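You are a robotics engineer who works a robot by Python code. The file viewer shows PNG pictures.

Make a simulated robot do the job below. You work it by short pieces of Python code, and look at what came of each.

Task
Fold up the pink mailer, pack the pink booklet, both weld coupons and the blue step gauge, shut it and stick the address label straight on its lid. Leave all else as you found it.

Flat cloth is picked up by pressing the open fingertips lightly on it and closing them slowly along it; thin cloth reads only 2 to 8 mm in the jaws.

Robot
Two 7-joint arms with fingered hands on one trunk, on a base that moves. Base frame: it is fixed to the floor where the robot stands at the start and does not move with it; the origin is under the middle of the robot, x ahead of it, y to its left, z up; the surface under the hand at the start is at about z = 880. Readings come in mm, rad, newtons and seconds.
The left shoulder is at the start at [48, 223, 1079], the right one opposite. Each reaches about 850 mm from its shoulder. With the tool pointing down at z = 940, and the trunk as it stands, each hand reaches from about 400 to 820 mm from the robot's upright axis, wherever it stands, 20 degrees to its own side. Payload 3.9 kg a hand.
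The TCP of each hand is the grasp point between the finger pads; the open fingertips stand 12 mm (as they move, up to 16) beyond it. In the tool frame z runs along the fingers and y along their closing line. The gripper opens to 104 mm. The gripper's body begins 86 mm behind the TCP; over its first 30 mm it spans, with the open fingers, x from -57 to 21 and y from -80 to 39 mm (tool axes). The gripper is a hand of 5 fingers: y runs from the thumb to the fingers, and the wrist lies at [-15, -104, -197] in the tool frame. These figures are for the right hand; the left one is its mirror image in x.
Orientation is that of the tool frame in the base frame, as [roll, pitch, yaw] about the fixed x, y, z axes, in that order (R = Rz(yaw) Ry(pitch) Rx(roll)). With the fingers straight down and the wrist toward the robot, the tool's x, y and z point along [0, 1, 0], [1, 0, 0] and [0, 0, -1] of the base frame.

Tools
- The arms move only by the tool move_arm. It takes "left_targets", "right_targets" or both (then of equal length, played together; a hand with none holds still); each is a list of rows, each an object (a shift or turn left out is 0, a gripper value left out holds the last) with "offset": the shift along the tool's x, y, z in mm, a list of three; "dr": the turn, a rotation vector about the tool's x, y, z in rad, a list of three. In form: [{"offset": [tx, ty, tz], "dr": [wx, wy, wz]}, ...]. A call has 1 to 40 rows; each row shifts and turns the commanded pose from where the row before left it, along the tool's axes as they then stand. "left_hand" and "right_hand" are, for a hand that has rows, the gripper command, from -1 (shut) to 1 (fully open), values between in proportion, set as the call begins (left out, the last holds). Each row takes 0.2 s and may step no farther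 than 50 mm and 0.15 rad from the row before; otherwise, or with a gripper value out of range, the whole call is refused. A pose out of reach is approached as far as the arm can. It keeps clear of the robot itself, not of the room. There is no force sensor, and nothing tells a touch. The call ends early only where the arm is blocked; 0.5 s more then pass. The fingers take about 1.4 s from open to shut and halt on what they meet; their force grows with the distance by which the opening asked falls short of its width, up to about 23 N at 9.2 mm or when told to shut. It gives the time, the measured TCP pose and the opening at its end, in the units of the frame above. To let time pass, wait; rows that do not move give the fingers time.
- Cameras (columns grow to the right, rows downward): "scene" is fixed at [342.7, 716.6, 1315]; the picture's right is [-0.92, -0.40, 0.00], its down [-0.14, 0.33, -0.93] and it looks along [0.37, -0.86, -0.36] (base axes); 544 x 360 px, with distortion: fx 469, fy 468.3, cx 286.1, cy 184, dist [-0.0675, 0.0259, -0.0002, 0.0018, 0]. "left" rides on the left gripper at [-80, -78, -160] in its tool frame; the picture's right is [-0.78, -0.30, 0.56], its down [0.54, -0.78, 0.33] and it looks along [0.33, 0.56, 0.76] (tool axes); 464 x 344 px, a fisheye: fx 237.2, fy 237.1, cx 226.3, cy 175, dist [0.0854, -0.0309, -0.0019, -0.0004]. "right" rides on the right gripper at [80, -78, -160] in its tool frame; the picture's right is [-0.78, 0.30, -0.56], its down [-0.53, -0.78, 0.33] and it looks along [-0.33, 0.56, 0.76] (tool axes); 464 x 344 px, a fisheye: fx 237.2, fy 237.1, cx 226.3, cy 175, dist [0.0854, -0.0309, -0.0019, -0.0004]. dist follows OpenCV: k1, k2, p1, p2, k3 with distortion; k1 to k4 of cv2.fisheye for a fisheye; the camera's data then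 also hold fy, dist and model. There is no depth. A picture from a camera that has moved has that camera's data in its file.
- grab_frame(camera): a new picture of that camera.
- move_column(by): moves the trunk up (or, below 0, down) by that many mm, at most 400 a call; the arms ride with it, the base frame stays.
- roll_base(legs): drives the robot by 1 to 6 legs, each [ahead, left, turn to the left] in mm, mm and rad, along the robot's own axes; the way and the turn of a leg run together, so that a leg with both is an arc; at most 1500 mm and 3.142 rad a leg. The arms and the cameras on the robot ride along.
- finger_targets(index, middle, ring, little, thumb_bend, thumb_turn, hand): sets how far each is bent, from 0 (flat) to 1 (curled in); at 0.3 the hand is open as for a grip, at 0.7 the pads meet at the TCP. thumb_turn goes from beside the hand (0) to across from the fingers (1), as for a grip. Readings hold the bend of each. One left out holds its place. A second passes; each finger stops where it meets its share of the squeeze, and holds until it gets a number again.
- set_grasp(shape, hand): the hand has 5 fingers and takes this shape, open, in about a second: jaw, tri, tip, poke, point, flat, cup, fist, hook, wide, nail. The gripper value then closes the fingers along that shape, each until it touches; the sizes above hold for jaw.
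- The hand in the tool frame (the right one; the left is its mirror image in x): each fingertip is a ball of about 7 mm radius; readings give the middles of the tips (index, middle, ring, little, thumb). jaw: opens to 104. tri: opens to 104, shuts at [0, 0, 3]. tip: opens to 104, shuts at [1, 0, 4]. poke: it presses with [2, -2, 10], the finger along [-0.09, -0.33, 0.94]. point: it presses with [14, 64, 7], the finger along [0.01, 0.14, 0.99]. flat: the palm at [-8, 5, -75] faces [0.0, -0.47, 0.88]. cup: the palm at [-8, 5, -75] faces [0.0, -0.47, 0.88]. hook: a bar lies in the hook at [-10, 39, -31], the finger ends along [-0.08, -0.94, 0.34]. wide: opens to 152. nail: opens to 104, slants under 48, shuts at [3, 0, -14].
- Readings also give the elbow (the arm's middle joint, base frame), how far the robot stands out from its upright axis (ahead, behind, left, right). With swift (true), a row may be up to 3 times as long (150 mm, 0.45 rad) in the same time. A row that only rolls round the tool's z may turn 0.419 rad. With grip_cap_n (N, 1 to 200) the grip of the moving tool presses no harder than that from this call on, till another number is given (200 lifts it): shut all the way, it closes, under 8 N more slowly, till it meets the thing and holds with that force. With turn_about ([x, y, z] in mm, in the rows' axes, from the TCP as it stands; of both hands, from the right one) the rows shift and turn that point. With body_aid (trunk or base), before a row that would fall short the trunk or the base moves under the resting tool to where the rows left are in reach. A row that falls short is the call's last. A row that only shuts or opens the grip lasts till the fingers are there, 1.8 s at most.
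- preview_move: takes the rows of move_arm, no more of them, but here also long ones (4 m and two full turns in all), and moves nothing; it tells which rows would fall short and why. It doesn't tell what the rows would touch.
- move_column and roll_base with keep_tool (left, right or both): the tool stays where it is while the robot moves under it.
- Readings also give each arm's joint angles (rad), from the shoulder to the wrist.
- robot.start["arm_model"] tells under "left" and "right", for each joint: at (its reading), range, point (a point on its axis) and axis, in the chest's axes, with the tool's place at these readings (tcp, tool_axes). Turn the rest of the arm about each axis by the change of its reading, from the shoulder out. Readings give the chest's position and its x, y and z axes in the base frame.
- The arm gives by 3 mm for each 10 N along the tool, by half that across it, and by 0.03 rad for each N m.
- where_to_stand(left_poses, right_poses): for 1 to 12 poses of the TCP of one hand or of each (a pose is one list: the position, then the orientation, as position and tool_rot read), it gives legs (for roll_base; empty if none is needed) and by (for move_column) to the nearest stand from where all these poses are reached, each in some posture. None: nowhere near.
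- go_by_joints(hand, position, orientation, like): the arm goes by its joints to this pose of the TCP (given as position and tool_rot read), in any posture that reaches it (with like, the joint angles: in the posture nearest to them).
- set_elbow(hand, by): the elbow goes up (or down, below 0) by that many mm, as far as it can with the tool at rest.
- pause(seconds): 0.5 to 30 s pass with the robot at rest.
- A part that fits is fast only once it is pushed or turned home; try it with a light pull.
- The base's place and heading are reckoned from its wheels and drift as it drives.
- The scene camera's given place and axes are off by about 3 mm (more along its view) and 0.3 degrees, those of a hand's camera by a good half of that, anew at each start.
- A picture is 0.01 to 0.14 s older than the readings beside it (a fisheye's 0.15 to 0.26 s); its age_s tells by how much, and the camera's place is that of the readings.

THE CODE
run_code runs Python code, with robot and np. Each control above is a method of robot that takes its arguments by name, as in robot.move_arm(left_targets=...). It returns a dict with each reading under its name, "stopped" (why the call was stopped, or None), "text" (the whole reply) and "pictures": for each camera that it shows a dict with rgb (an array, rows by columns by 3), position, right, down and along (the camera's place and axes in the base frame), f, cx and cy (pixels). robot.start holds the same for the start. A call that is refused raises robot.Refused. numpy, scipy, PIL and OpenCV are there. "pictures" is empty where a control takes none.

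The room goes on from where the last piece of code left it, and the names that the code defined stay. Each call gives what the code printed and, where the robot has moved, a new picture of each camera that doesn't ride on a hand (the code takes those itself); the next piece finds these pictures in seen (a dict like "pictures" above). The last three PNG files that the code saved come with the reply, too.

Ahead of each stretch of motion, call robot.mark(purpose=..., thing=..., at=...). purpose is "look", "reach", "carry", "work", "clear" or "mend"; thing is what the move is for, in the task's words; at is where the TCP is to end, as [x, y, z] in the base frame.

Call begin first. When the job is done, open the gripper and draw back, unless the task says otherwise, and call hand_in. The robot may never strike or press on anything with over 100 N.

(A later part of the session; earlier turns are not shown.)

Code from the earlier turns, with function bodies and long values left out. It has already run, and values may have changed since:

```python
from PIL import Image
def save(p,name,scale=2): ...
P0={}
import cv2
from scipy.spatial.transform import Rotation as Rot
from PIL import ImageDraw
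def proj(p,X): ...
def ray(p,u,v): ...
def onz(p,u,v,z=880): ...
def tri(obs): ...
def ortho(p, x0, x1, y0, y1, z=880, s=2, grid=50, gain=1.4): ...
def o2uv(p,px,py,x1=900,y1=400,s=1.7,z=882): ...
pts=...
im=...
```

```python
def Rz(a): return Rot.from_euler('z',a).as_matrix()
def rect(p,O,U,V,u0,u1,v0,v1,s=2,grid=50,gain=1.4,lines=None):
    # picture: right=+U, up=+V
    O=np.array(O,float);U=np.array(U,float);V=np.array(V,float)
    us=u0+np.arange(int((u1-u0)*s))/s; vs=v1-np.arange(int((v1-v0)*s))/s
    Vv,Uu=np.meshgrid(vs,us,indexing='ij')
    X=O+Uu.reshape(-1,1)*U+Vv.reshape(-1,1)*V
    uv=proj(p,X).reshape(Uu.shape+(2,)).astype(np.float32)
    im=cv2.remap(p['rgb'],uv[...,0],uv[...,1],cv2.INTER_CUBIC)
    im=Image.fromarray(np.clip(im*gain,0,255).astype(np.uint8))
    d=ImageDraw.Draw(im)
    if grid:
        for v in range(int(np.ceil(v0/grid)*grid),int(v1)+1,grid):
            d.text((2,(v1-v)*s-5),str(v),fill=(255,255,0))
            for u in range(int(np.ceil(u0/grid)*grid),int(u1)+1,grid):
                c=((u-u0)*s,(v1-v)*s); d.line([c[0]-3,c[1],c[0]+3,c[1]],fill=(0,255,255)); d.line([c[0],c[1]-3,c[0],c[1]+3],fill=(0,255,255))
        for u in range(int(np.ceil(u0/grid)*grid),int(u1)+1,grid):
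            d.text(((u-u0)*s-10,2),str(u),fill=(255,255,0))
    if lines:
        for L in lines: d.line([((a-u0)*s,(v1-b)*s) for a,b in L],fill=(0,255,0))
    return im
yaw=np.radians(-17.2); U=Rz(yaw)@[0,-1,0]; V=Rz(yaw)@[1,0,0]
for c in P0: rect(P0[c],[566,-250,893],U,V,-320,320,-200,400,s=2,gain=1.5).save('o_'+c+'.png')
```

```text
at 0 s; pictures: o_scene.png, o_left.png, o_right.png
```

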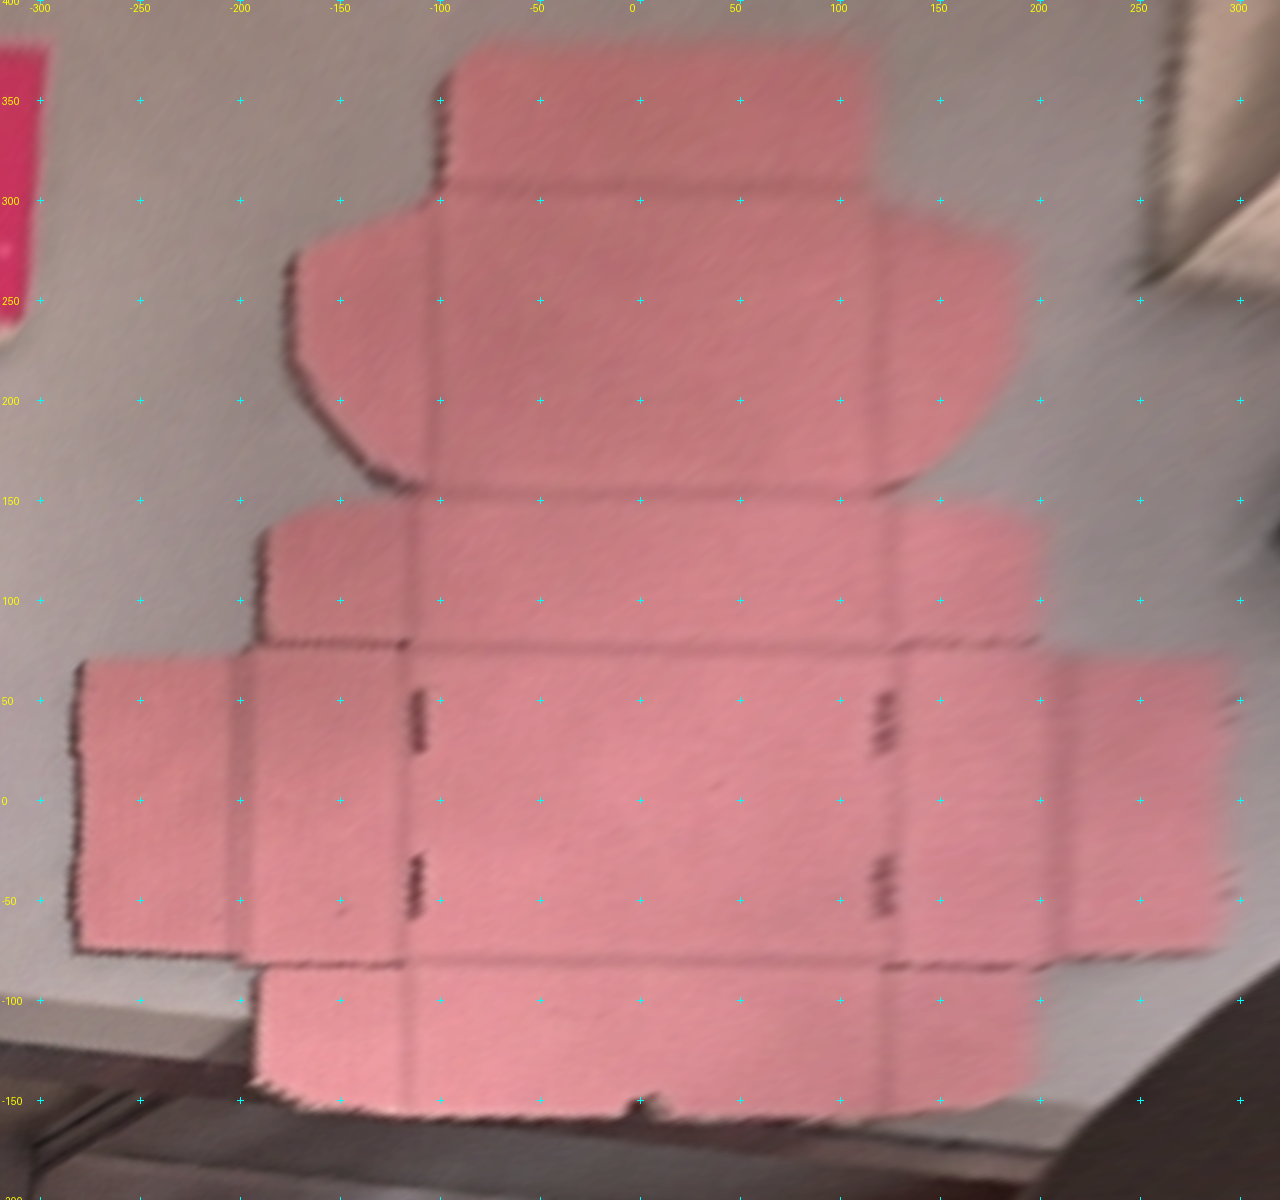

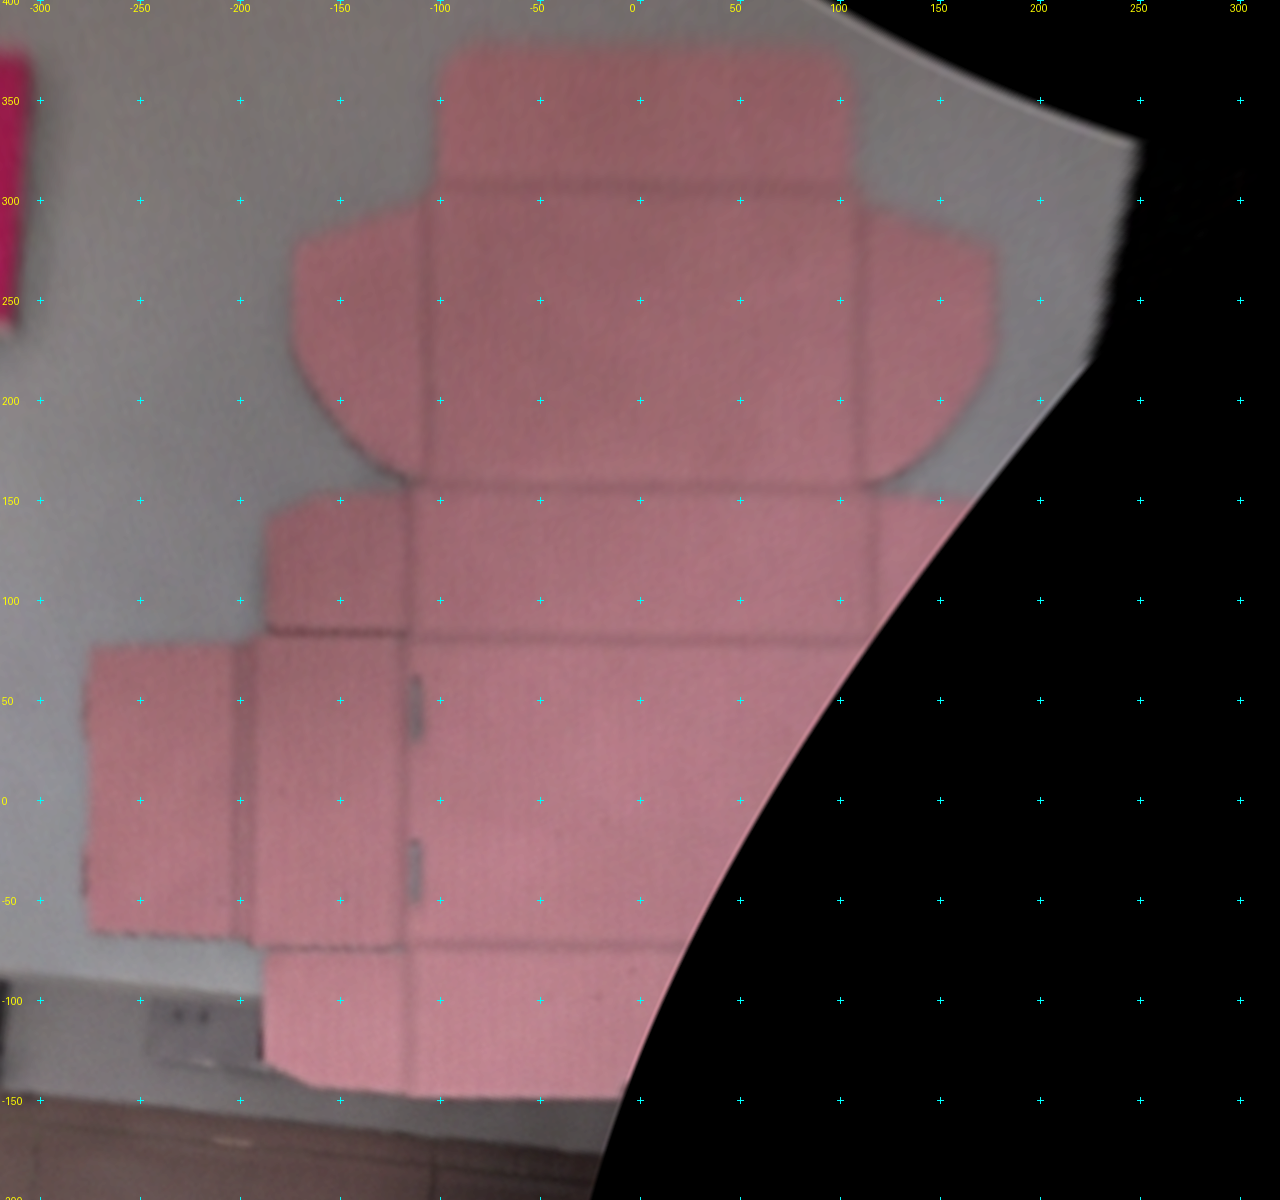

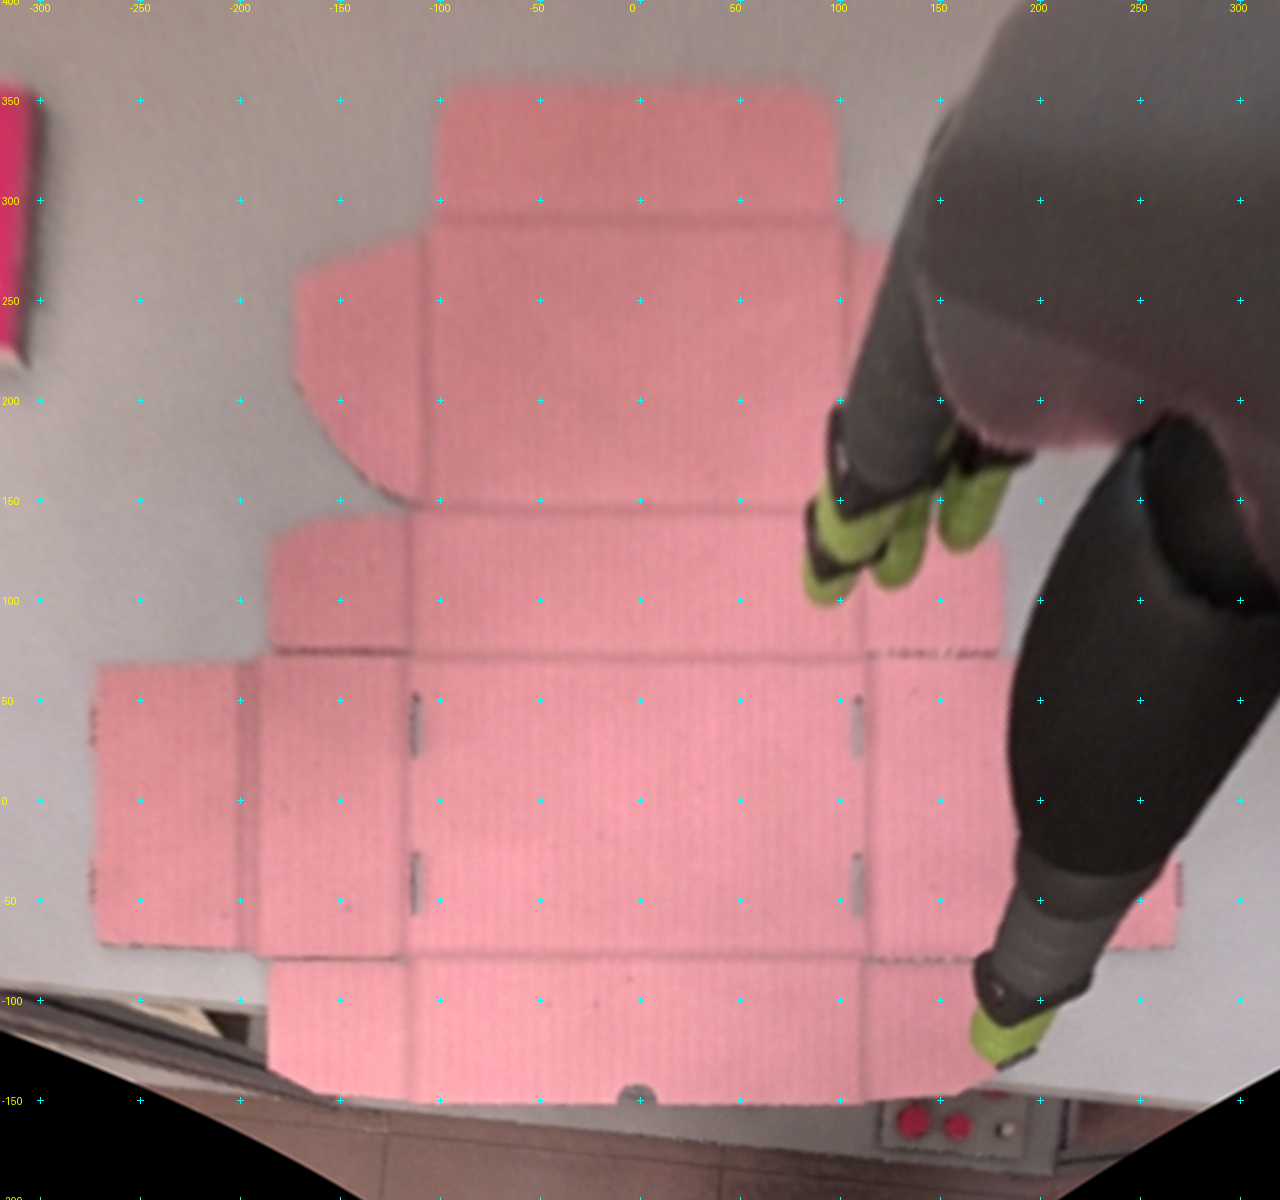

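```python
from scipy.optimize import least_squares
from scipy.ndimage import map_coordinates, gaussian_filter
O0=np.array([566,-250,893.])
def r2uv(p,px,py): return proj(p,O0+(px/2-320)*U+(400-py/2)*V)[0]
# params: W(half), D(half), slot u, slot v, Hb, Lid, lidhalf, tipu, tipv, Hf
def feats(g):
    W,D,su,sv,Hb,L,lw,tu,tv,Hf=g
    return dict(LB=(-W,D),RB=(W,D),LF=(-W,-D),RF=(W,-D),s1=(-su,sv),s2=(-su,-sv),s3=(su,sv),s4=(su,-sv),hL=(-lw,D+Hb),hR=(lw,D+Hb),tL=(-lw,D+Hb+L),tR=(lw,D+Hb+L),
      a=(-tu,tv),b=(-tu,-tv),c=(tu,tv),d=(tu,-tv),n=(0,-D-Hf))
obs={'scene':dict(LB=(411,645),RB=(897,648),LF=(406,962),RF=(888,963),s1=(418,721),s2=(416,886),s3=(884,722),s4=(884,886),hL=(431,489),hR=(880,492),tL=(436,187),tR=(876,188),a=(83,661),b=(80,947),c=(1228,657),d=(1223,948),n=(647,1118)),
'left':dict(LB=(408,637),LF=(406,947),s1=(415,708),s2=(414,872),hL=(427,484),hR=(860,487),tL=(425,186),tR=(860,188),a=(90,647),b=(88,932)),
'right':dict(LB=(409,654),RB=(867,657),LF=(407,956),RF=(866,958),s1=(416,725),s2=(415,884),s3=(858,727),s4=(857,885),hL=(424,507),tL=(425,218),tR=(846,222),a=(97,665),b=(98,943),d=(1176,947),n=(637,1104))}
obsuv={c:{k:r2uv(P0[c],*v) for k,v in o.items()} for c,o in obs.items()}
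def adj(p,e):
    q=dict(p); Rm=np.stack([p['right'],p['down'],p['along']],1); Rn=Rm@Rot.from_rotvec(e[3:6]).as_matrix()
    q['position']=p['position']+Rm@e[:3]; q['right'],q['down'],q['along']=Rn.T
    if len(e)>6: q['f']=p['f']*(1+e[6]); q['fy']=p['fy']*(1+e[6])
    return q
def res(x,sf=0.002):
    o=x[:3];a=x[3];F=feats(x[4:14]);u=Rz(a)@[0,-1,0];v=Rz(a)@[1,0,0];r=[]
    for i,c in enumerate(obs):
        e=x[14+7*i:21+7*i]; q=adj(P0[c],e); m=1 if c=='scene' else .6
        for k,uv in obsuv[c].items(): r+=list((proj(q,o+F[k][0]*u+F[k][1]*v)[0]-uv)/0.4)
        r+=list(e[:3]/(np.array([2,2,4])*m))+list(e[3:6]/(0.004*m+.001))+[e[6]/sf]
    return np.array(r)
x0=np.r_[O0,yaw,118,76,112,40,75,150,108,275,72,75,np.zeros(21)]
for sf in (1e-4,0.01):
    s=least_squares(res,x0,args=(sf,),x_scale='jac'); x=s.x
    print(s.cost,x[:3].round(1),np.degrees(x[3]).round(2),x[4:14].round(1)); print(x[14:].reshape(3,7).round(4))
    print(np.sqrt(np.diag(np.linalg.inv(s.jac.T@s.jac)))[:14].round(2))
```

```text
22.210657998347564 [ 571.9 -251.5  882.8] -17.4 [119.   78.6 114.7  41.3  76.8 151.4 110.1 280.2  72.2  77. ]
[[-1.0949e+00  1.2887e+00  6.1530e+00 -7.2000e-03 -7.4000e-03  1.6000e-03
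   0.0000e+00]
 [-5.3500e-01  1.4270e+00  2.6523e+00 -3.6000e-03 -1.7000e-03  1.2000e-03
   0.0000e+00]
 [ 1.7115e+00  1.5860e-01 -2.1761e+00 -1.0000e-04  6.1000e-03  5.0000e-04
  -0.0000e+00]]
[1.61 1.44 2.09 0.   0.57 0.44 0.56 0.33 0.74 1.11 0.57 1.17 0.44 0.66]
20.018938076474676 [ 570.1 -250.6  885.4] -17.38 [118.1  77.9 113.9  40.9  76.  149.8 109.2 278.1  71.6  76.4]
[[-6.4450e-01  5.0240e-01  3.0012e+00 -6.6000e-03 -5.1000e-03  1.2000e-03
   1.0700e-02]
 [-9.5700e-02  1.3888e+00  2.2000e+00 -4.0000e-03  1.0000e-04  2.1000e-03
   1.5000e-03]
 [ 1.4573e+00 -2.2890e-01 -1.0851e+00 -6.0000e-04  4.9000e-03  3.0000e-04
  -2.5000e-03]]
[2.04 1.53 2.59 0.   0.73 0.55 0.71 0.37 0.84 1.37 0.75 1.59 0.54 0.72]
at 0 s; pictures: none, as the robot has not moved
```

```python
x=least_squares(res,x0,args=(1e-4,),x_scale='jac').x
CE={c:x[14+7*i:20+7*i].copy() for i,c in enumerate(obs)}
BO=x[:3].copy(); BY=x[3]
U=Rz(BY)@[0,-1,0]; V=Rz(BY)@[1,0,0]; Z=np.array([0,0,1.])
Q0={c:adj(P0[c],CE[c]) for c in P0}
rect(Q0['scene'],[BO[0],BO[1],880],U,V,-700,800,-250,550,s=1.1,gain=1.5).save('a.png')
rect(Q0['scene'],[BO[0],BO[1],880],U,V,-660,-260,-80,440,s=2.3,gain=1.5).save('b.png')
rect(Q0['left'],[BO[0],BO[1],880],U,V,-660,-260,-80,440,s=2.3,gain=1.7).save('c.png')
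```

```text
at 0 s; pictures: a.png, b.png, c.png
```

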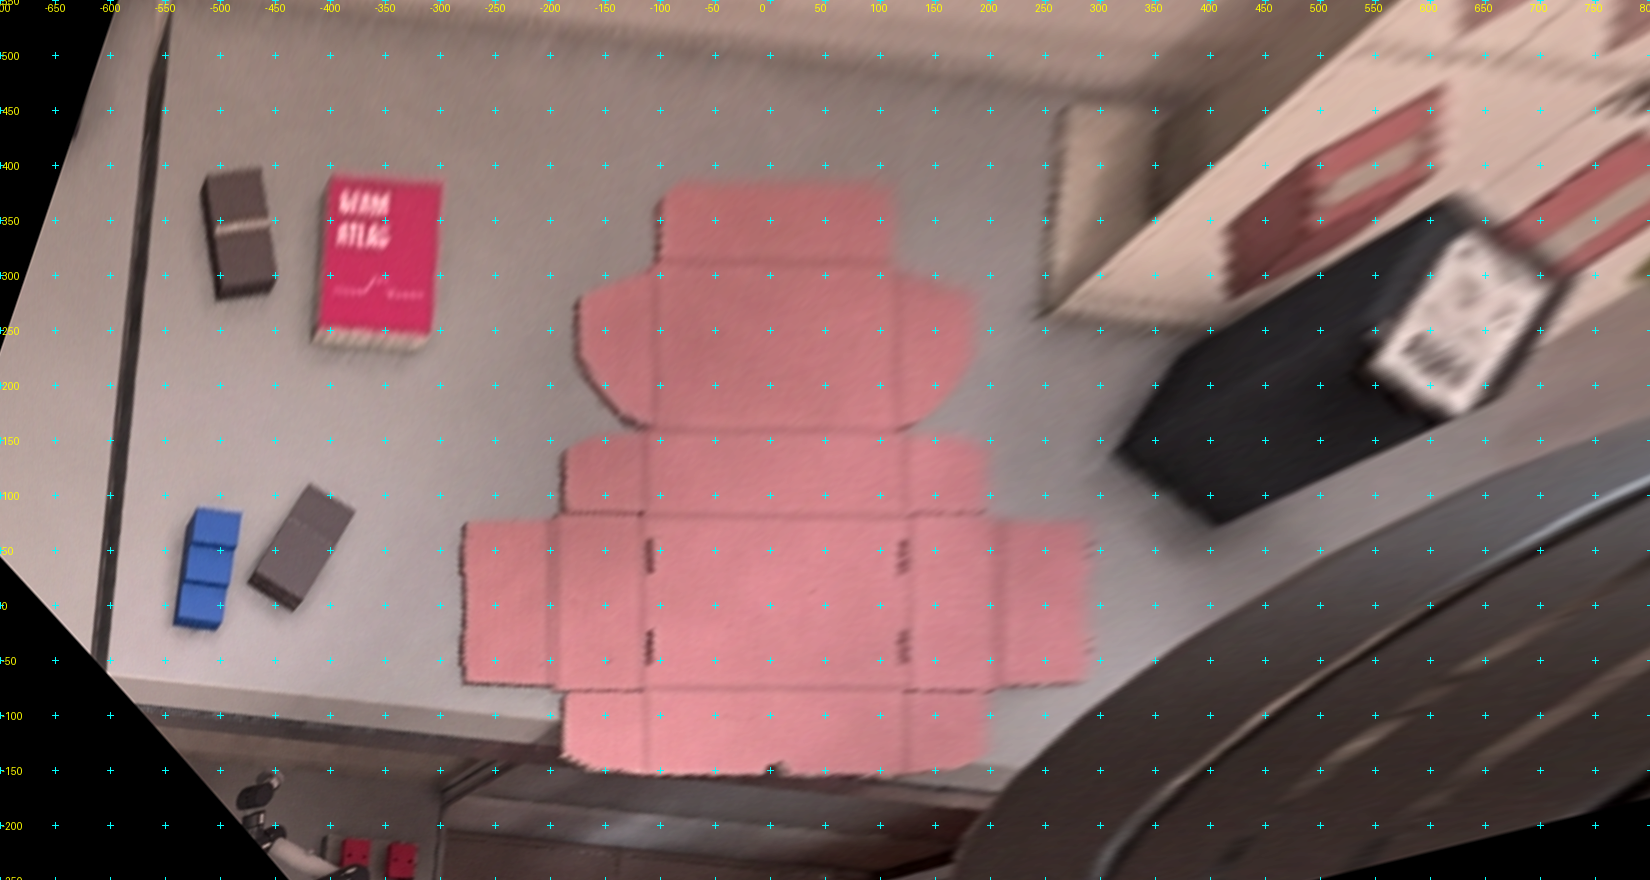

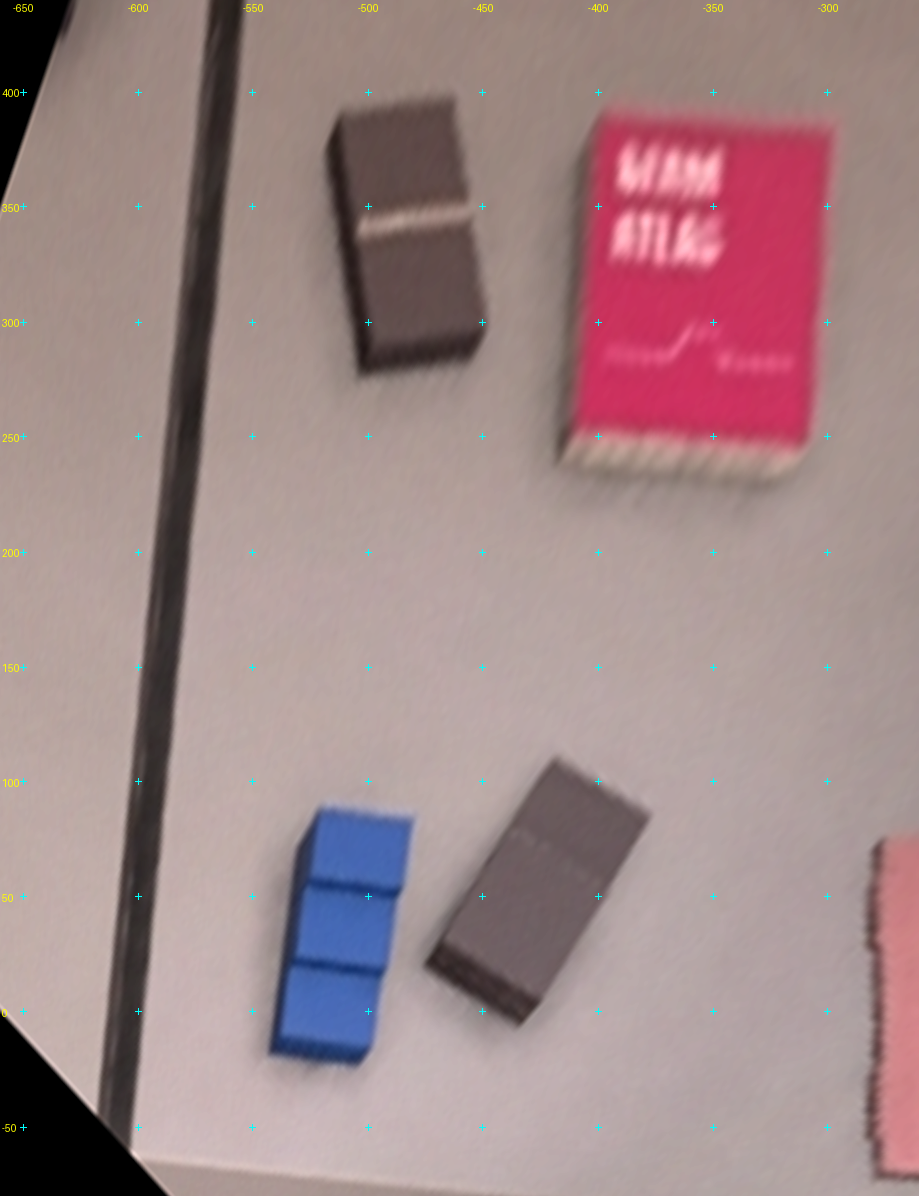

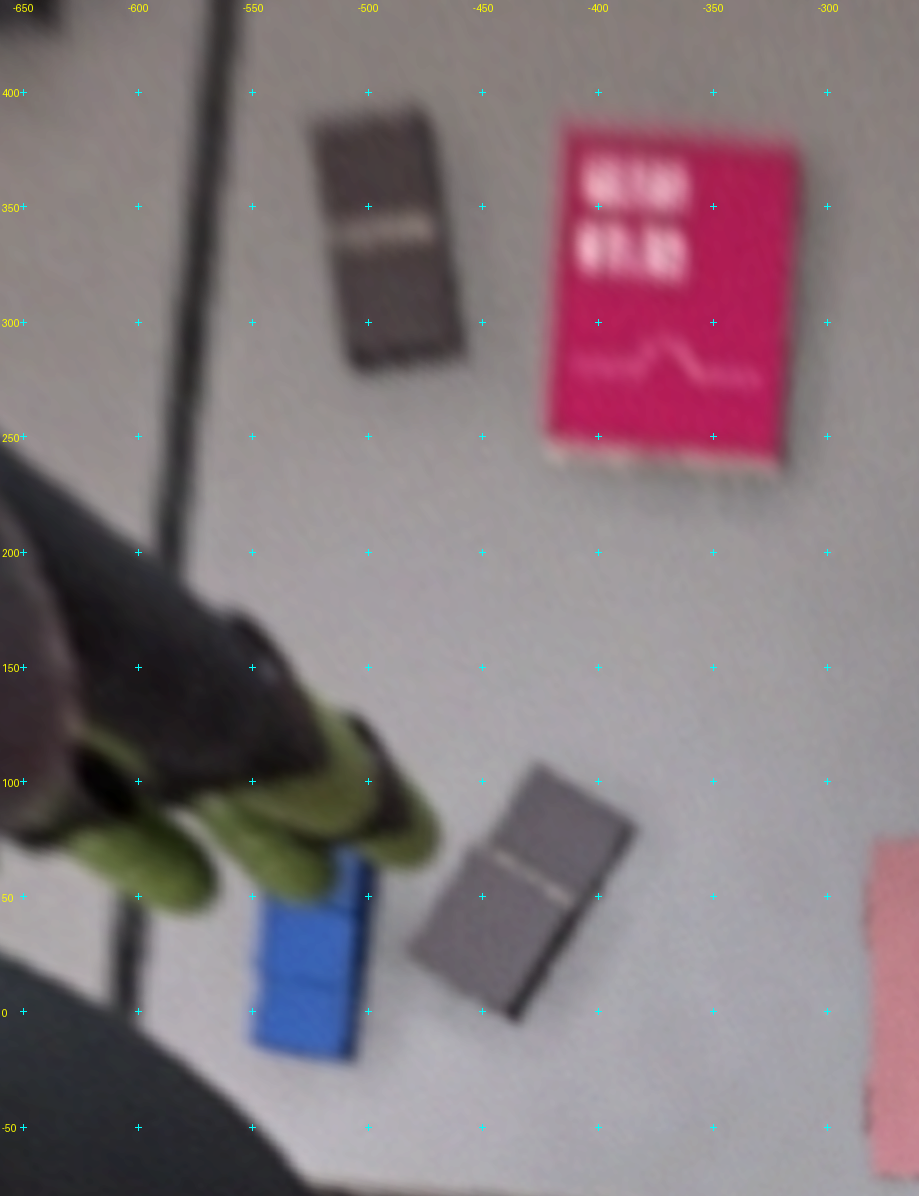

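```python
S=robot.start
def RPY(r): return Rot.from_euler('xyz',r).as_matrix()
Rl=RPY(S['left_tool_rot']); pl=np.array(S['left_position'])
rect(Q0['scene'],pl+Rl[:,0]*10,Rl[:,1],-Rl[:,2],-260,120,-40,260,s=3.5,grid=20,gain=2.2).save('a.png')
AM=S['arm_model']
def fk_chest(h,q):
    m=AM[h]; Rr=np.eye(3); t=np.zeros(3); pts=[];axs=[]
    for i in range(7):
        a=np.array(m['axis'][i]);a=a/np.linalg.norm(a);p=np.array(m['point'][i])
        pts.append(Rr@p+t);axs.append(Rr@a)
        Ri=Rot.from_rotvec(a*(q[i]-m['at'][i])).as_matrix()
        t=Rr@(p-Ri@p)+t; Rr=Rr@Ri
    return Rr@np.array(m['tcp'])+t, Rr@np.array(m['tool_axes']).T, np.array(pts),np.array(axs)
for h in ['left','right']:
    p,Rr,pts,axs=fk_chest(h,AM[h]['at'])
    print(h,((pts-p)@Rr).round(0),(axs@Rr).round(2))
    p,Rr,pts,axs=fk_chest(h,[0,0,0,0,0,0,0]); print('zero',p.round(),Rr.round(2),pts.round(),axs.round(2))
```

```text
left [[  86. -450.   90.]
 [ 155. -450.   90.]
 [ 195. -370.   49.]
 [ 272. -180.  -55.]
 [ 195. -145. -107.]
 [  15. -104. -197.]
 [  15.  -71. -153.]] [[-1.   -0.    0.  ]
 [-0.   -0.46 -0.89]
 [-0.41 -0.81  0.42]
 [-0.28  0.55  0.79]
 [ 0.88 -0.2   0.44]
 [-0.43 -0.72  0.54]
 [ 0.   -0.6  -0.8 ]]
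zero [   4.  208. -850.] [[ 0.   0.8 -0.6]
 [ 1.  -0.  -0. ]
 [-0.  -0.6 -0.8]] [[  38.  155.    0.]
 [  38.  224.    0.]
 [  38.  224.  -98.]
 [  59.  224. -327.]
 [  39.  224. -424.]
 [  39.  224. -630.]
 [  39.  224. -685.]] [[-0. -1.  0.]
 [ 1. -0.  0.]
 [-0.  0.  1.]
 [ 0. -1.  0.]
 [-0.  0.  1.]
 [ 0. -1.  0.]
 [-0.  0.  1.]]
right [[ 150. -393.    2.]
 [  81. -393.    2.]
 [  -4. -344.   11.]
 [-196. -217.   19.]
 [-147. -171.  -54.]
 [ -15. -104. -197.]
 [ -15.  -71. -153.]] [[-1.    0.    0.  ]
 [ 0.   -0.19  0.98]
 [-0.86  0.5   0.1 ]
 [-0.43 -0.61 -0.67]
 [ 0.64  0.32 -0.7 ]
 [ 0.73 -0.55  0.41]
 [-0.    0.6   0.8 ]]
zero [   4. -208. -850.] [[ 0.   0.8 -0.6]
 [ 1.  -0.  -0. ]
 [-0.  -0.6 -0.8]] [[  38. -152.    1.]
 [  38. -222.    1.]
 [  38. -222.  -98.]
 [  59. -222. -327.]
 [  39. -222. -424.]
 [  39. -223. -629.]
 [  39. -223. -684.]] [[-0. -1.  0.]
 [-1.  0. -0.]
 [ 0. -0. -1.]
 [-0. -1.  0.]
 [ 0. -0. -1.]
 [-0. -1.  0.]
 [ 0. -0. -1.]]
at 0 s; pictures: a.png
```

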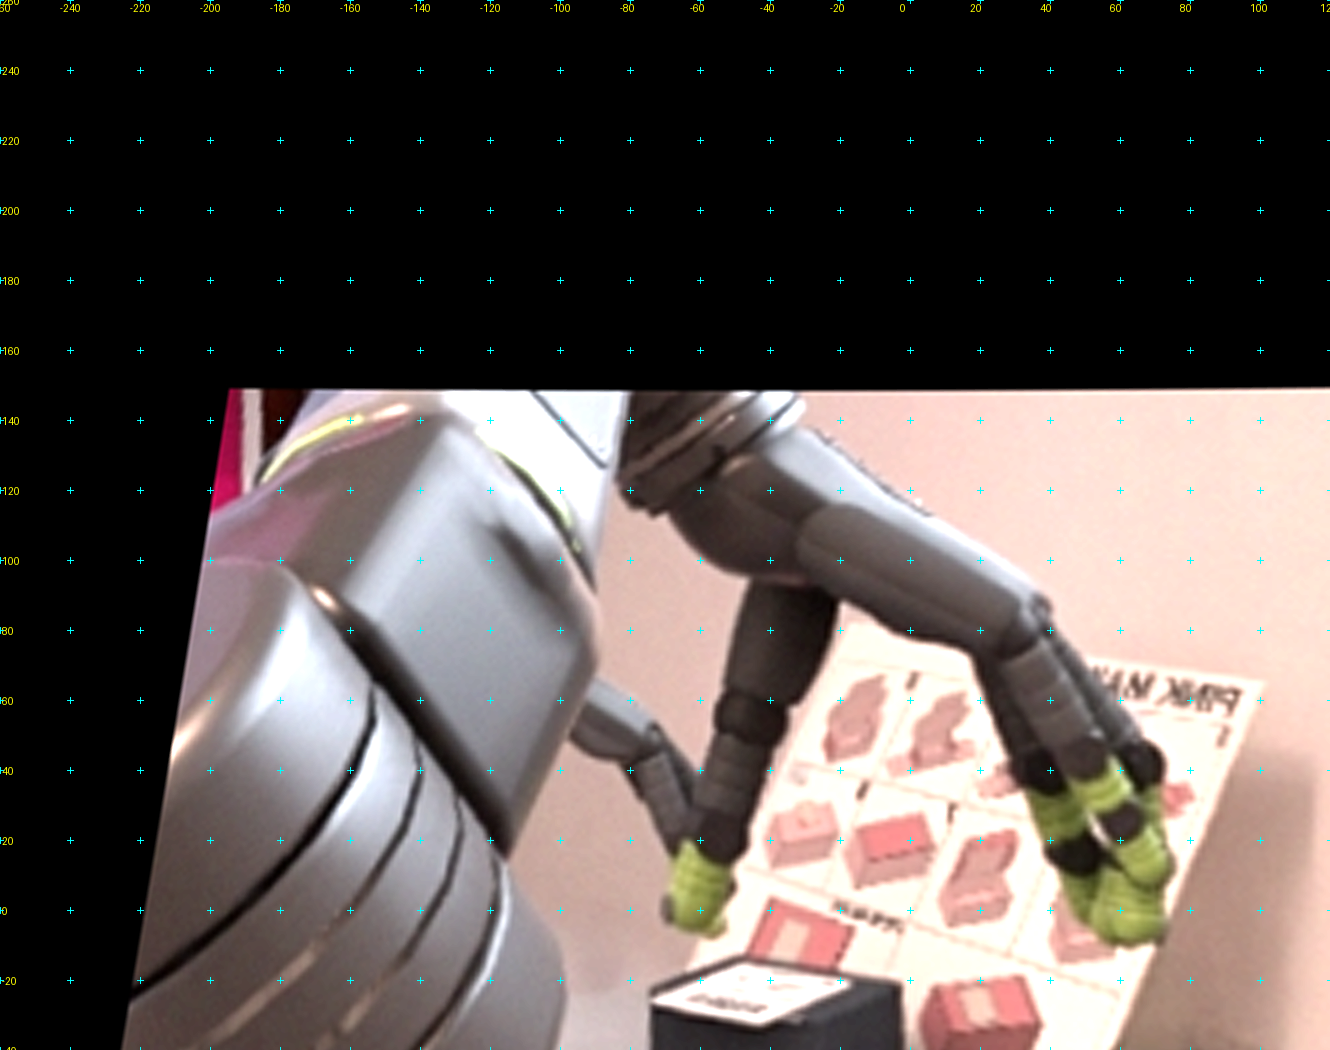

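```python
def enh(p,box,s,g=2.2,name='a.png'):
    a=np.clip((p['rgb']/255.)**0.8*g*255/1.3,0,255).astype(np.uint8)
    im=Image.fromarray(a).crop(box); im=im.resize((int(im.width*s),int(im.height*s)),Image.BICUBIC)
    d=ImageDraw.Draw(im)
    for xx in range(int(np.ceil(box[0]/20)*20),box[2],20): d.text(((xx-box[0]+.5)*s,0),'|'+str(xx),fill=(255,255,0))
    for yy in range(int(np.ceil(box[1]/20)*20),box[3],20): d.text((0,(yy-box[1]+.5)*s-5),'-'+str(yy),fill=(255,255,0))
    if name: im.save(name)
    return im
ims=[rect(Q0[c],[0,0,z],[0,-1,0],[1,0,0],-400,400,0,800,s=0.6,grid=100,gain=2.5) for z in (150,250,350) for c in ('left','right')]
W_=Image.new('RGB',(1440,960))
for i,im in enumerate(ims): W_.paste(im,((i//2)*480,(i%2)*480))
W_.save('a.png')
enh(Q0['scene'],(260,180,544,360),5,3,'b.png')
```

```text
at 0 s; pictures: a.png, b.png
```

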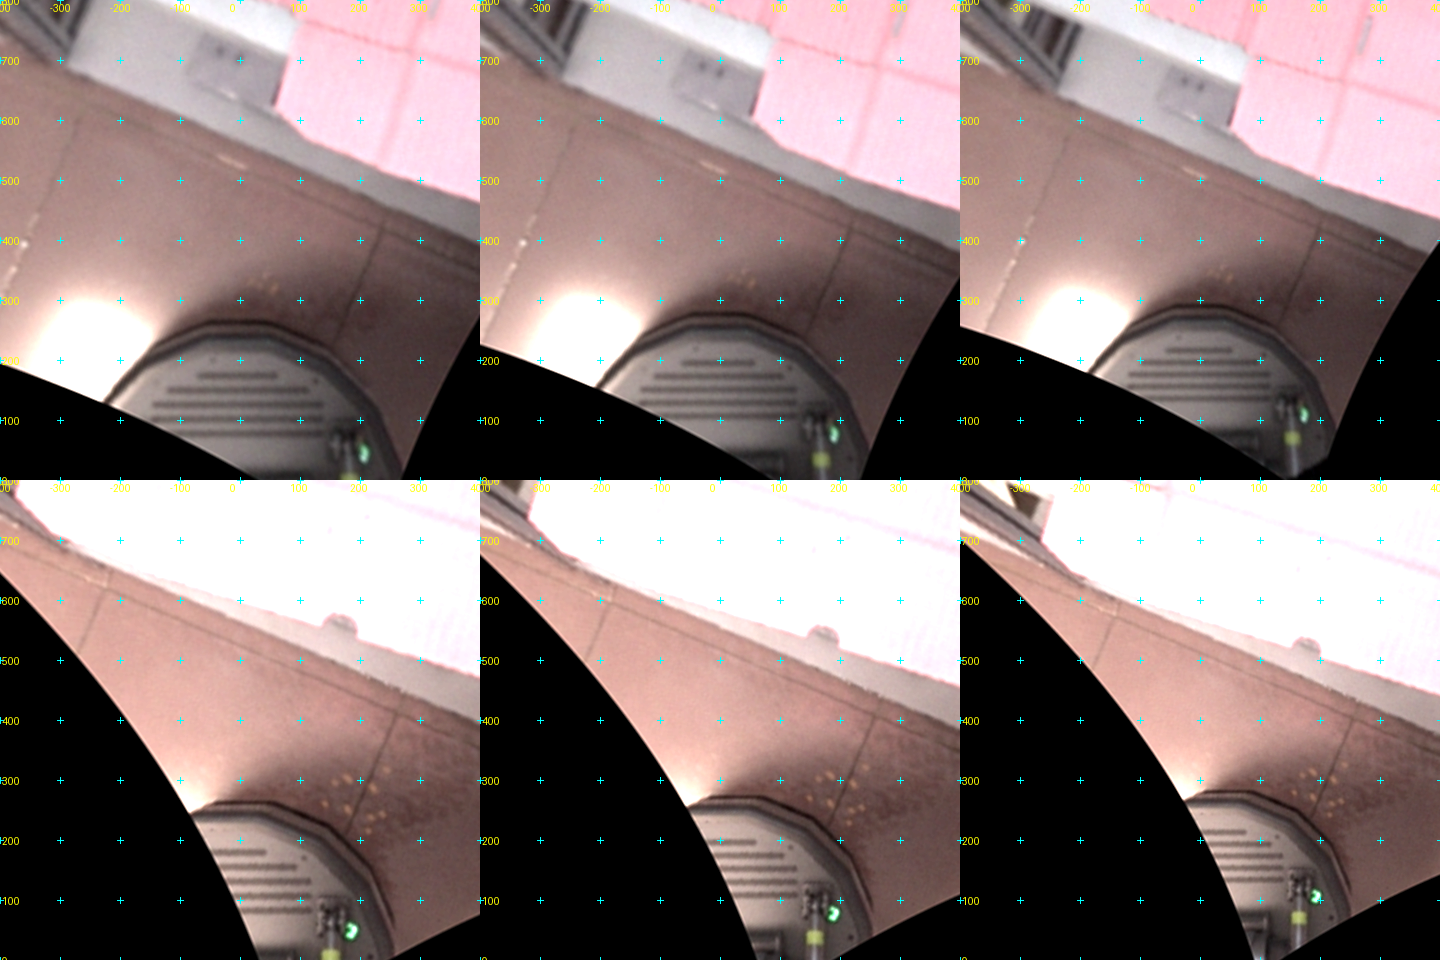

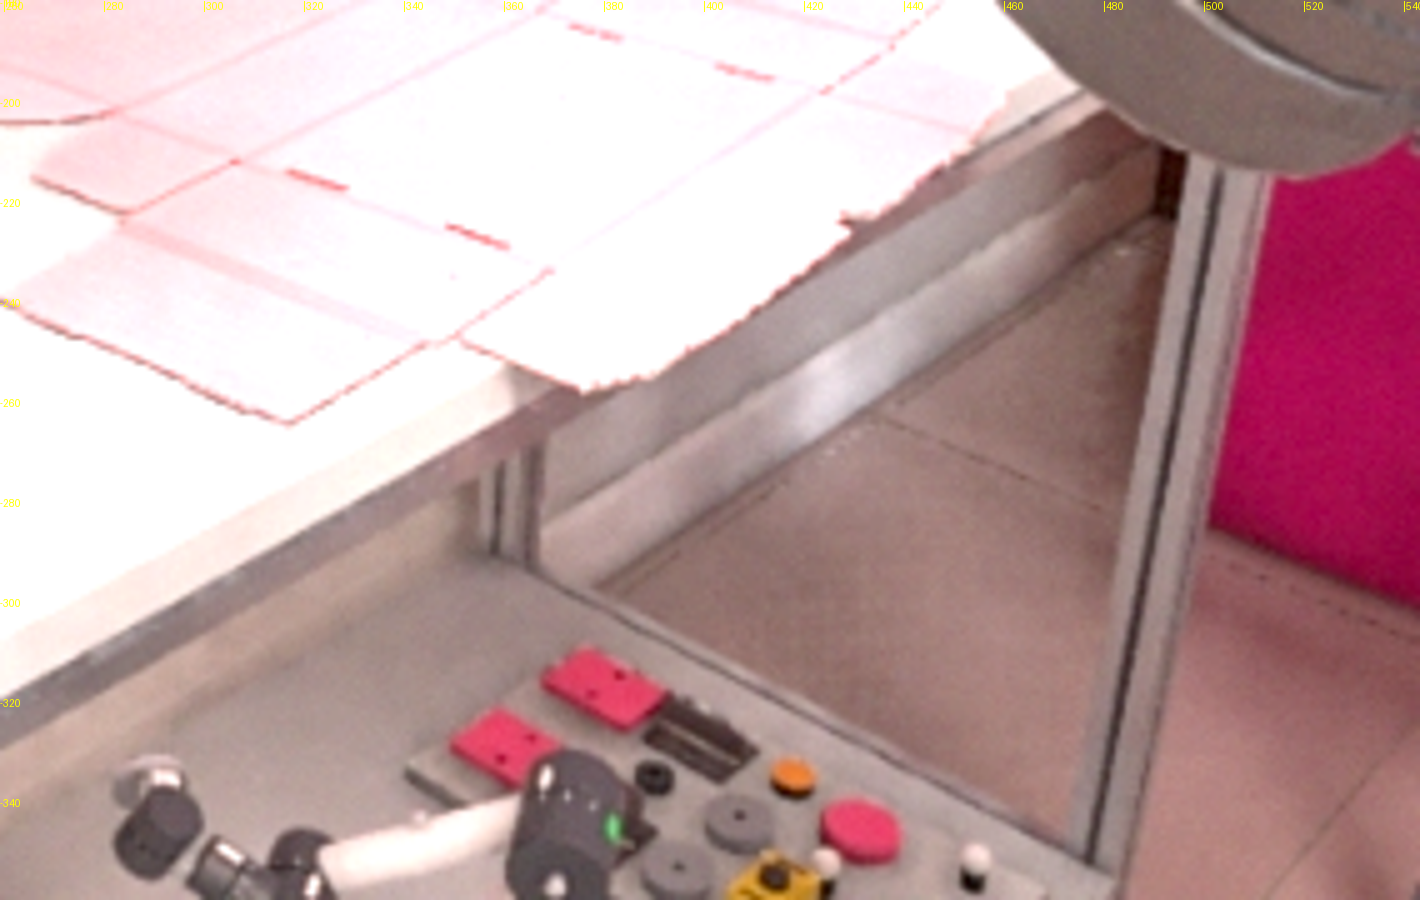

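```python
R0=np.array([[0,1,0],[1,0,0],[0,0,-1.]]).T
def Bp(u,v,w=0): return np.array([BO[0],BO[1],TZ])+u*U+v*V+w*Z
TZ=880.
def toB(X): d=np.asarray(X,float)-[BO[0],BO[1],TZ]; return np.stack([d@U,d@V,d@Z],-1)
def HR(psi,th=0,ph=0):
    return Rz(BY+np.radians(psi))@Rot.from_euler('x',ph,degrees=True).as_matrix()@Rot.from_euler('y',-th,degrees=True).as_matrix()@R0
def mir(h,p): p=np.array(p,float); return p*[-1,1,1] if h=='left' else p
def rodr(a,t):
    K=np.array([[0,-a[2],a[1]],[a[2],0,-a[0]],[-a[1],a[0],0]]); return np.eye(3)+np.sin(t)*K+(1-np.cos(t))*K@K
_AX={h:np.array(AM[h]['axis'])/np.linalg.norm(AM[h]['axis'],axis=1)[:,None] for h in AM}
_PT={h:np.array(AM[h]['point']) for h in AM}
def fk_chest(h,q):
    m=AM[h]; Rr=np.eye(3); t=np.zeros(3); pts=[];axs=[]
    for i in range(7):
        a=_AX[h][i];p=_PT[h][i]
        pts.append(Rr@p+t);axs.append(Rr@a)
        Ri=rodr(a,q[i]-m['at'][i]); t=Rr@(p-Ri@p)+t; Rr=Rr@Ri
    return Rr@np.array(m['tcp'])+t, Rr@np.array(m['tool_axes']).T, np.array(pts),np.array(axs)
def ik(h,p,Rt,chest,q0,it=60):
    cp,cR=chest; pc=cR.T@(p-cp); Rc=cR.T@Rt; rg=np.array(AM[h]['range']); mid=rg.mean(1); hw=(rg[:,1]-rg[:,0])/2
    q=np.array(q0,float)
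    for k in range(it):
        P,Rr,pts,axs=fk_chest(h,q)
        e=np.r_[(pc-P)/200,Rot.from_matrix(Rc@Rr.T).as_rotvec()]
        J=np.vstack([np.cross(axs,P-pts).T/200,axs.T])
        Ji=J.T@np.linalg.inv(J@J.T+1e-3*np.eye(6))
        g=-((q-mid)/hw)**5*0.5 if k<it-8 else np.zeros(7)
        dq=Ji@e+(np.eye(7)-Ji@J)@g
        dq*=min(1,0.4/max(1e-9,np.abs(dq).max())); q=np.clip(q+dq,rg[:,0],rg[:,1])
    P,Rr,pts,axs=fk_chest(h,q)
    err=np.linalg.norm(pc-P)+200*np.linalg.norm(Rot.from_matrix(Rc@Rr.T).as_rotvec())
    return q,err,np.minimum(q-rg[:,0],rg[:,1]-q).min(),pts@cR.T+cp
def chest_at(u,v,dpsi=0,dz=0):
    Rh=Rz(BY+np.radians(dpsi)); return Bp(u,v)*[1,1,0]+Rh@[7.5,-1.8,1083.3+dz],Rh@np.array(S['chest axes']).T
TH=np.array([0,-40,0.])
def at(h,pt,Rm,loc=(0,0,0)): return Bp(*pt)-Rm@mir(h,loc),Rm
seqL=[('pre',(-130,-160,60),(-40,30)),('front under',(-70,-140,-12),(-40,50)),('front over',(-70,-50,55),(-40,40)),('dust',(-170,205,7),(-55,30)),('dust45',(-150,175,100),(-55,35)),('dust120',(-140,10,120),(-55,30)),('ear',(-170,-90,45),(-30,10)),('earB',(-170,95,45),(-70,10)),('side',(-283,0,7),(-90,30)),('side90',(-130,0,130),(-90,20)),('sidein',(-130,0,30),(-90,0))]
seqR=[('hold',(60,25,10),(75,0)),('hold2',(30,-50,10),(30,0)),('side',(283,0,7),(90,30)),('side90',(130,0,130),(90,20)),('sidein',(130,0,30),(90,0))]
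for v0 in (-500,-560):
  print('stance',v0)
  for h,seq in (('left',seqL),('right',seqR)):
    q=AM[h]['at']
    for n,pt,o in seq:
        q,err,mg,pts=ik(h,*at(h,pt,HR(*o),TH),chest_at(0,v0),q)
        print(h,n,round(err,1),round(mg,2),q.round(2),'elbow',toB(pts[3]).round(),'wrist',toB(pts[5]).round())
```

```text
stance -500
left pre 112.8 0.0 [ 1.23  1.31 -1.08  2.51  0.7  -0.82  0.96] elbow [-534. -359.  161.] wrist [-265. -225.  196.]
left front under 29.3 0.0 [ 0.49  1.   -0.96  2.51 -0.37 -0.63  1.19] elbow [-489. -376.   24.] wrist [-208. -269.   57.]
left front over 0.0 0.17 [ 1.07  0.9  -0.99  2.34  0.46 -0.79  0.85] elbow [-469. -273.   79.] wrist [-195. -175.  165.]
left dust 0.0 0.75 [ 1.26  0.35 -0.5   0.84  1.53 -1.07 -0.97] elbow [-326. -166.   81.] wrist [-305.  129.  146.]
left dust45 0.0 0.83 [ 1.27  0.42 -0.49  1.14  1.51 -1.08 -0.7 ] elbow [-349. -173.   88.] wrist [-295.   92.  225.]
left dust120 0.0 0.6 [ 1.16  0.82 -0.63  1.91  1.47 -1.   -0.1 ] elbow [-453. -247.   93.] wrist [-275.  -66.  259.]
left ear 0.0 0.19 [ 1.43  1.07 -1.14  2.32  1.07 -1.17  0.75] elbow [-502. -287.  160.] wrist [-232. -167.  228.]
left earB 0.0 0.73 [ 1.42  0.59 -0.94  1.26  1.7  -1.28 -0.69] elbow [-393. -182.  131.] wrist [-267.   76.  228.]
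left side 0.0 0.42 [ 0.96  0.83 -0.46  1.34  2.11 -1.58 -1.22] elbow [-459. -275.   59.] wrist [-437.   15.  146.]
left side90 0.0 0.59 [ 1.4   0.65 -0.78  1.54  1.97 -1.42 -0.7 ] elbow [-409. -193.  133.] wrist [-258.   15.  293.]
left sidein 0.0 0.67 [ 1.49  0.65 -1.16  1.58  1.8  -1.34 -0.69] elbow [-406. -187.  148.] wrist [-194.   15.  227.]
right hold 120.5 0.0 [ 1.5   0.47 -1.23  1.49 -1.55  1.19 -3.  ] elbow [ 355. -159.  145.] wrist [124.  27. 209.]
right hold2 0.0 0.56 [ 1.85  0.52 -1.72  1.95 -2.04  1.09 -2.07] elbow [ 369. -163.  240.] wrist [ 75. -98. 207.]
right side 306.9 0.0 [ 0.98  0.48 -0.    1.2  -1.49  1.92 -3.  ] elbow [ 375. -223.   22.] wrist [434.  44. 154.]
right side90 185.5 0.0 [ 1.25  0.37 -0.36  1.49 -1.5   1.73 -3.  ] elbow [ 337. -170.   81.] wrist [254.  24. 299.]
right sidein 193.0 0.0 [ 1.33  0.52 -0.88  1.53 -1.52  1.53 -3.  ] elbow [ 374. -178.  105.] wrist [189.  25. 232.]
stance -560
left pre 0.0 0.04 [ 1.27  1.17 -1.09  2.47  0.78 -0.79  0.82] elbow [-518. -381.  147.] wrist [-241. -269.  199.]
left front under 0.0 0.13 [ 0.6   0.92 -0.9   2.38 -0.16 -0.54  1.07] elbow [-474. -409.   17.] wrist [-205. -278.   65.]
left front over 0.0 0.39 [ 1.15  0.84 -1.03  2.13  0.56 -0.68  0.74] elbow [-454. -311.   86.] wrist [-195. -175.  165.]
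left dust 28.5 0.0 [ 1.6   0.12 -0.45  0.03  1.61 -1.09 -1.43] elbow [-253. -188.  183.] wrist [-294.  110.  143.]
left dust45 1371.2 0.0 [ 2.97 -0.4  -0.41  0.03  1.56 -1.81 -3.  ] elbow [ -87. -442.  489.] wrist [  28. -349.  753.]
left dust120 1289.9 0.0 [ 2.97 -0.4  -0.28  0.03  1.67 -1.97 -3.  ] elbow [ -89. -443.  490.] wrist [  27. -350.  754.]
left ear 1314.8 0.0 [ 2.97 -0.4  -0.45  0.03  1.51 -1.68 -3.  ] elbow [ -87. -442.  488.] wrist [  28. -349.  753.]
left earB 1411.3 0.0 [ 2.97 -0.4  -0.24  0.03  1.7  -1.88 -3.  ] elbow [ -90. -443.  490.] wrist [  26. -350.  754.]
left side 1328.7 0.0 [ 2.97 -0.4  -0.35  0.03  1.58 -1.97 -3.  ] elbow [ -88. -442.  489.] wrist [  27. -350.  754.]
left side90 1109.9 0.0 [ 2.97 -0.4  -0.48  0.03  1.45 -1.97 -3.  ] elbow [ -86. -442.  488.] wrist [  28. -349.  753.]
left sidein 1251.9 0.0 [ 2.97 -0.4  -0.44  0.03  1.47 -1.72 -3.  ] elbow [ -87. -442.  488.] wrist [  28. -349.  753.]
right hold 174.3 0.0 [ 1.51  0.31 -1.15  1.12 -1.55  1.26 -3.  ] elbow [ 306. -201.  147.] wrist [123.  32. 211.]
right hold2 0.0 0.75 [ 1.85  0.46 -1.74  1.72 -1.94  1.   -2.26] elbow [ 353. -216.  240.] wrist [ 75. -98. 207.]
right side 385.6 0.0 [ 1.34  0.46 -0.33  0.58 -1.46  1.84 -3.  ] elbow [ 362. -231.  110.] wrist [436.  61. 149.]
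right side90 237.6 0.0 [ 1.42  0.32 -0.47  1.12 -1.5   1.7  -3.  ] elbow [ 319. -209.  127.] wrist [253.  31. 301.]
right sidein 241.7 0.0 [ 1.44  0.39 -0.92  1.16 -1.52  1.55 -3.  ] elbow [ 333. -213.  130.] wrist [187.  32. 233.]
at 0 s; pictures: none, as the robot has not moved
```

```python
ST=dict(S); LOG=[]
def upd(r):
    global ST
    ST=dict(ST); ST.update({k:v for k,v in r.items() if k!='pictures'}); LOG.append(ST)
    if r.get('stopped'): print('STOPPED:',r['stopped'])
    return r
def pose(h): return np.array(ST[h+'_position'],float),RPY(ST[h+'_tool_rot'])
def chest(): return np.array(ST['chest position']),np.array(ST['chest axes']).T
def drive_to(X,head):
    x,y,a=ST['robot x, y, heading']; t=head-a
    d=Rz(-a-t/2)@[X[0]-x,X[1]-y,0]/np.sinc(t/2/np.pi)
    return [float(d[0]),float(d[1]),float(t)]
leg=drive_to(Bp(0,-520),BY); print(leg)
robot.mark(purpose='reach',thing='pink mailer',at=Bp(50,20,10).round().tolist())
r=upd(robot.roll_base(legs=[leg])); print(r['text'])
def shot(c):
    r=robot.grab_frame(camera=c); upd(r); return adj(r['pictures'][c],CE[c])
P1={c:shot(c) for c in ['scene','left','right']}
save(P1['left'],'b.png',2.5); save(P1['right'],'c.png',2.5)
```

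```text
[87.7792268793801, -84.13695623008302, -0.30566834374600216]
time_s: 2.1
left_position: [570.9, -181.7, 1167.4]
left_tool_rot: [-3.139, 0.0, 1.266]
left_width: 103.6
left_shape: jaw
left_bend: [0.3, 0.3, 0.3, 0.3, 0.3, 0.97]
left_fingertips: [[-5.9, 58.4, 3.2], [10.6, 59.1, 4.1], [28.2, 59.4, 0.1], [43.7, 57.3, -18.6], [0.1, -58.7, 1.9]]
left_joint angles: [2.178, 0.426, -1.262, 1.588, 1.417, -1.81, 1.122]
left_elbow: [479.7, 133.8, 1224.2]
right_position: [404.9, -520.3, 1079.5]
right_tool_rot: [-3.14, -0.003, 1.267]
right_width: 103.4
right_shape: jaw
right_bend: [0.3, 0.3, 0.3, 0.3, 0.3, 0.97]
right_fingertips: [[5.3, 58.3, 2.5], [-11.4, 58.3, 3.9], [-27.8, 59.0, 0.2], [-43.0, 57.2, -19.0], [-0.8, -58.9, 1.9]]
right_joint angles: [1.515, 1.037, -0.578, 2.044, -1.827, 1.943, -2.384]
right_elbow: [139.3, -641.1, 1061.8]
trunk travel left (down, up): [-200.0, 191.0]
robot x, y, heading: [74.5, -101.0, -0.305]
stands out: [575.0, 415.0, 413.0, 580.0]
chest position: [83.3, -100.8, 1083.3]
chest axes: [[0.9451, -0.2986, -0.1326], [0.3013, 0.9535, 0.0008], [0.1262, -0.0407, 0.9912]]
at 2 s; pictures: scene, b.png, c.png
```

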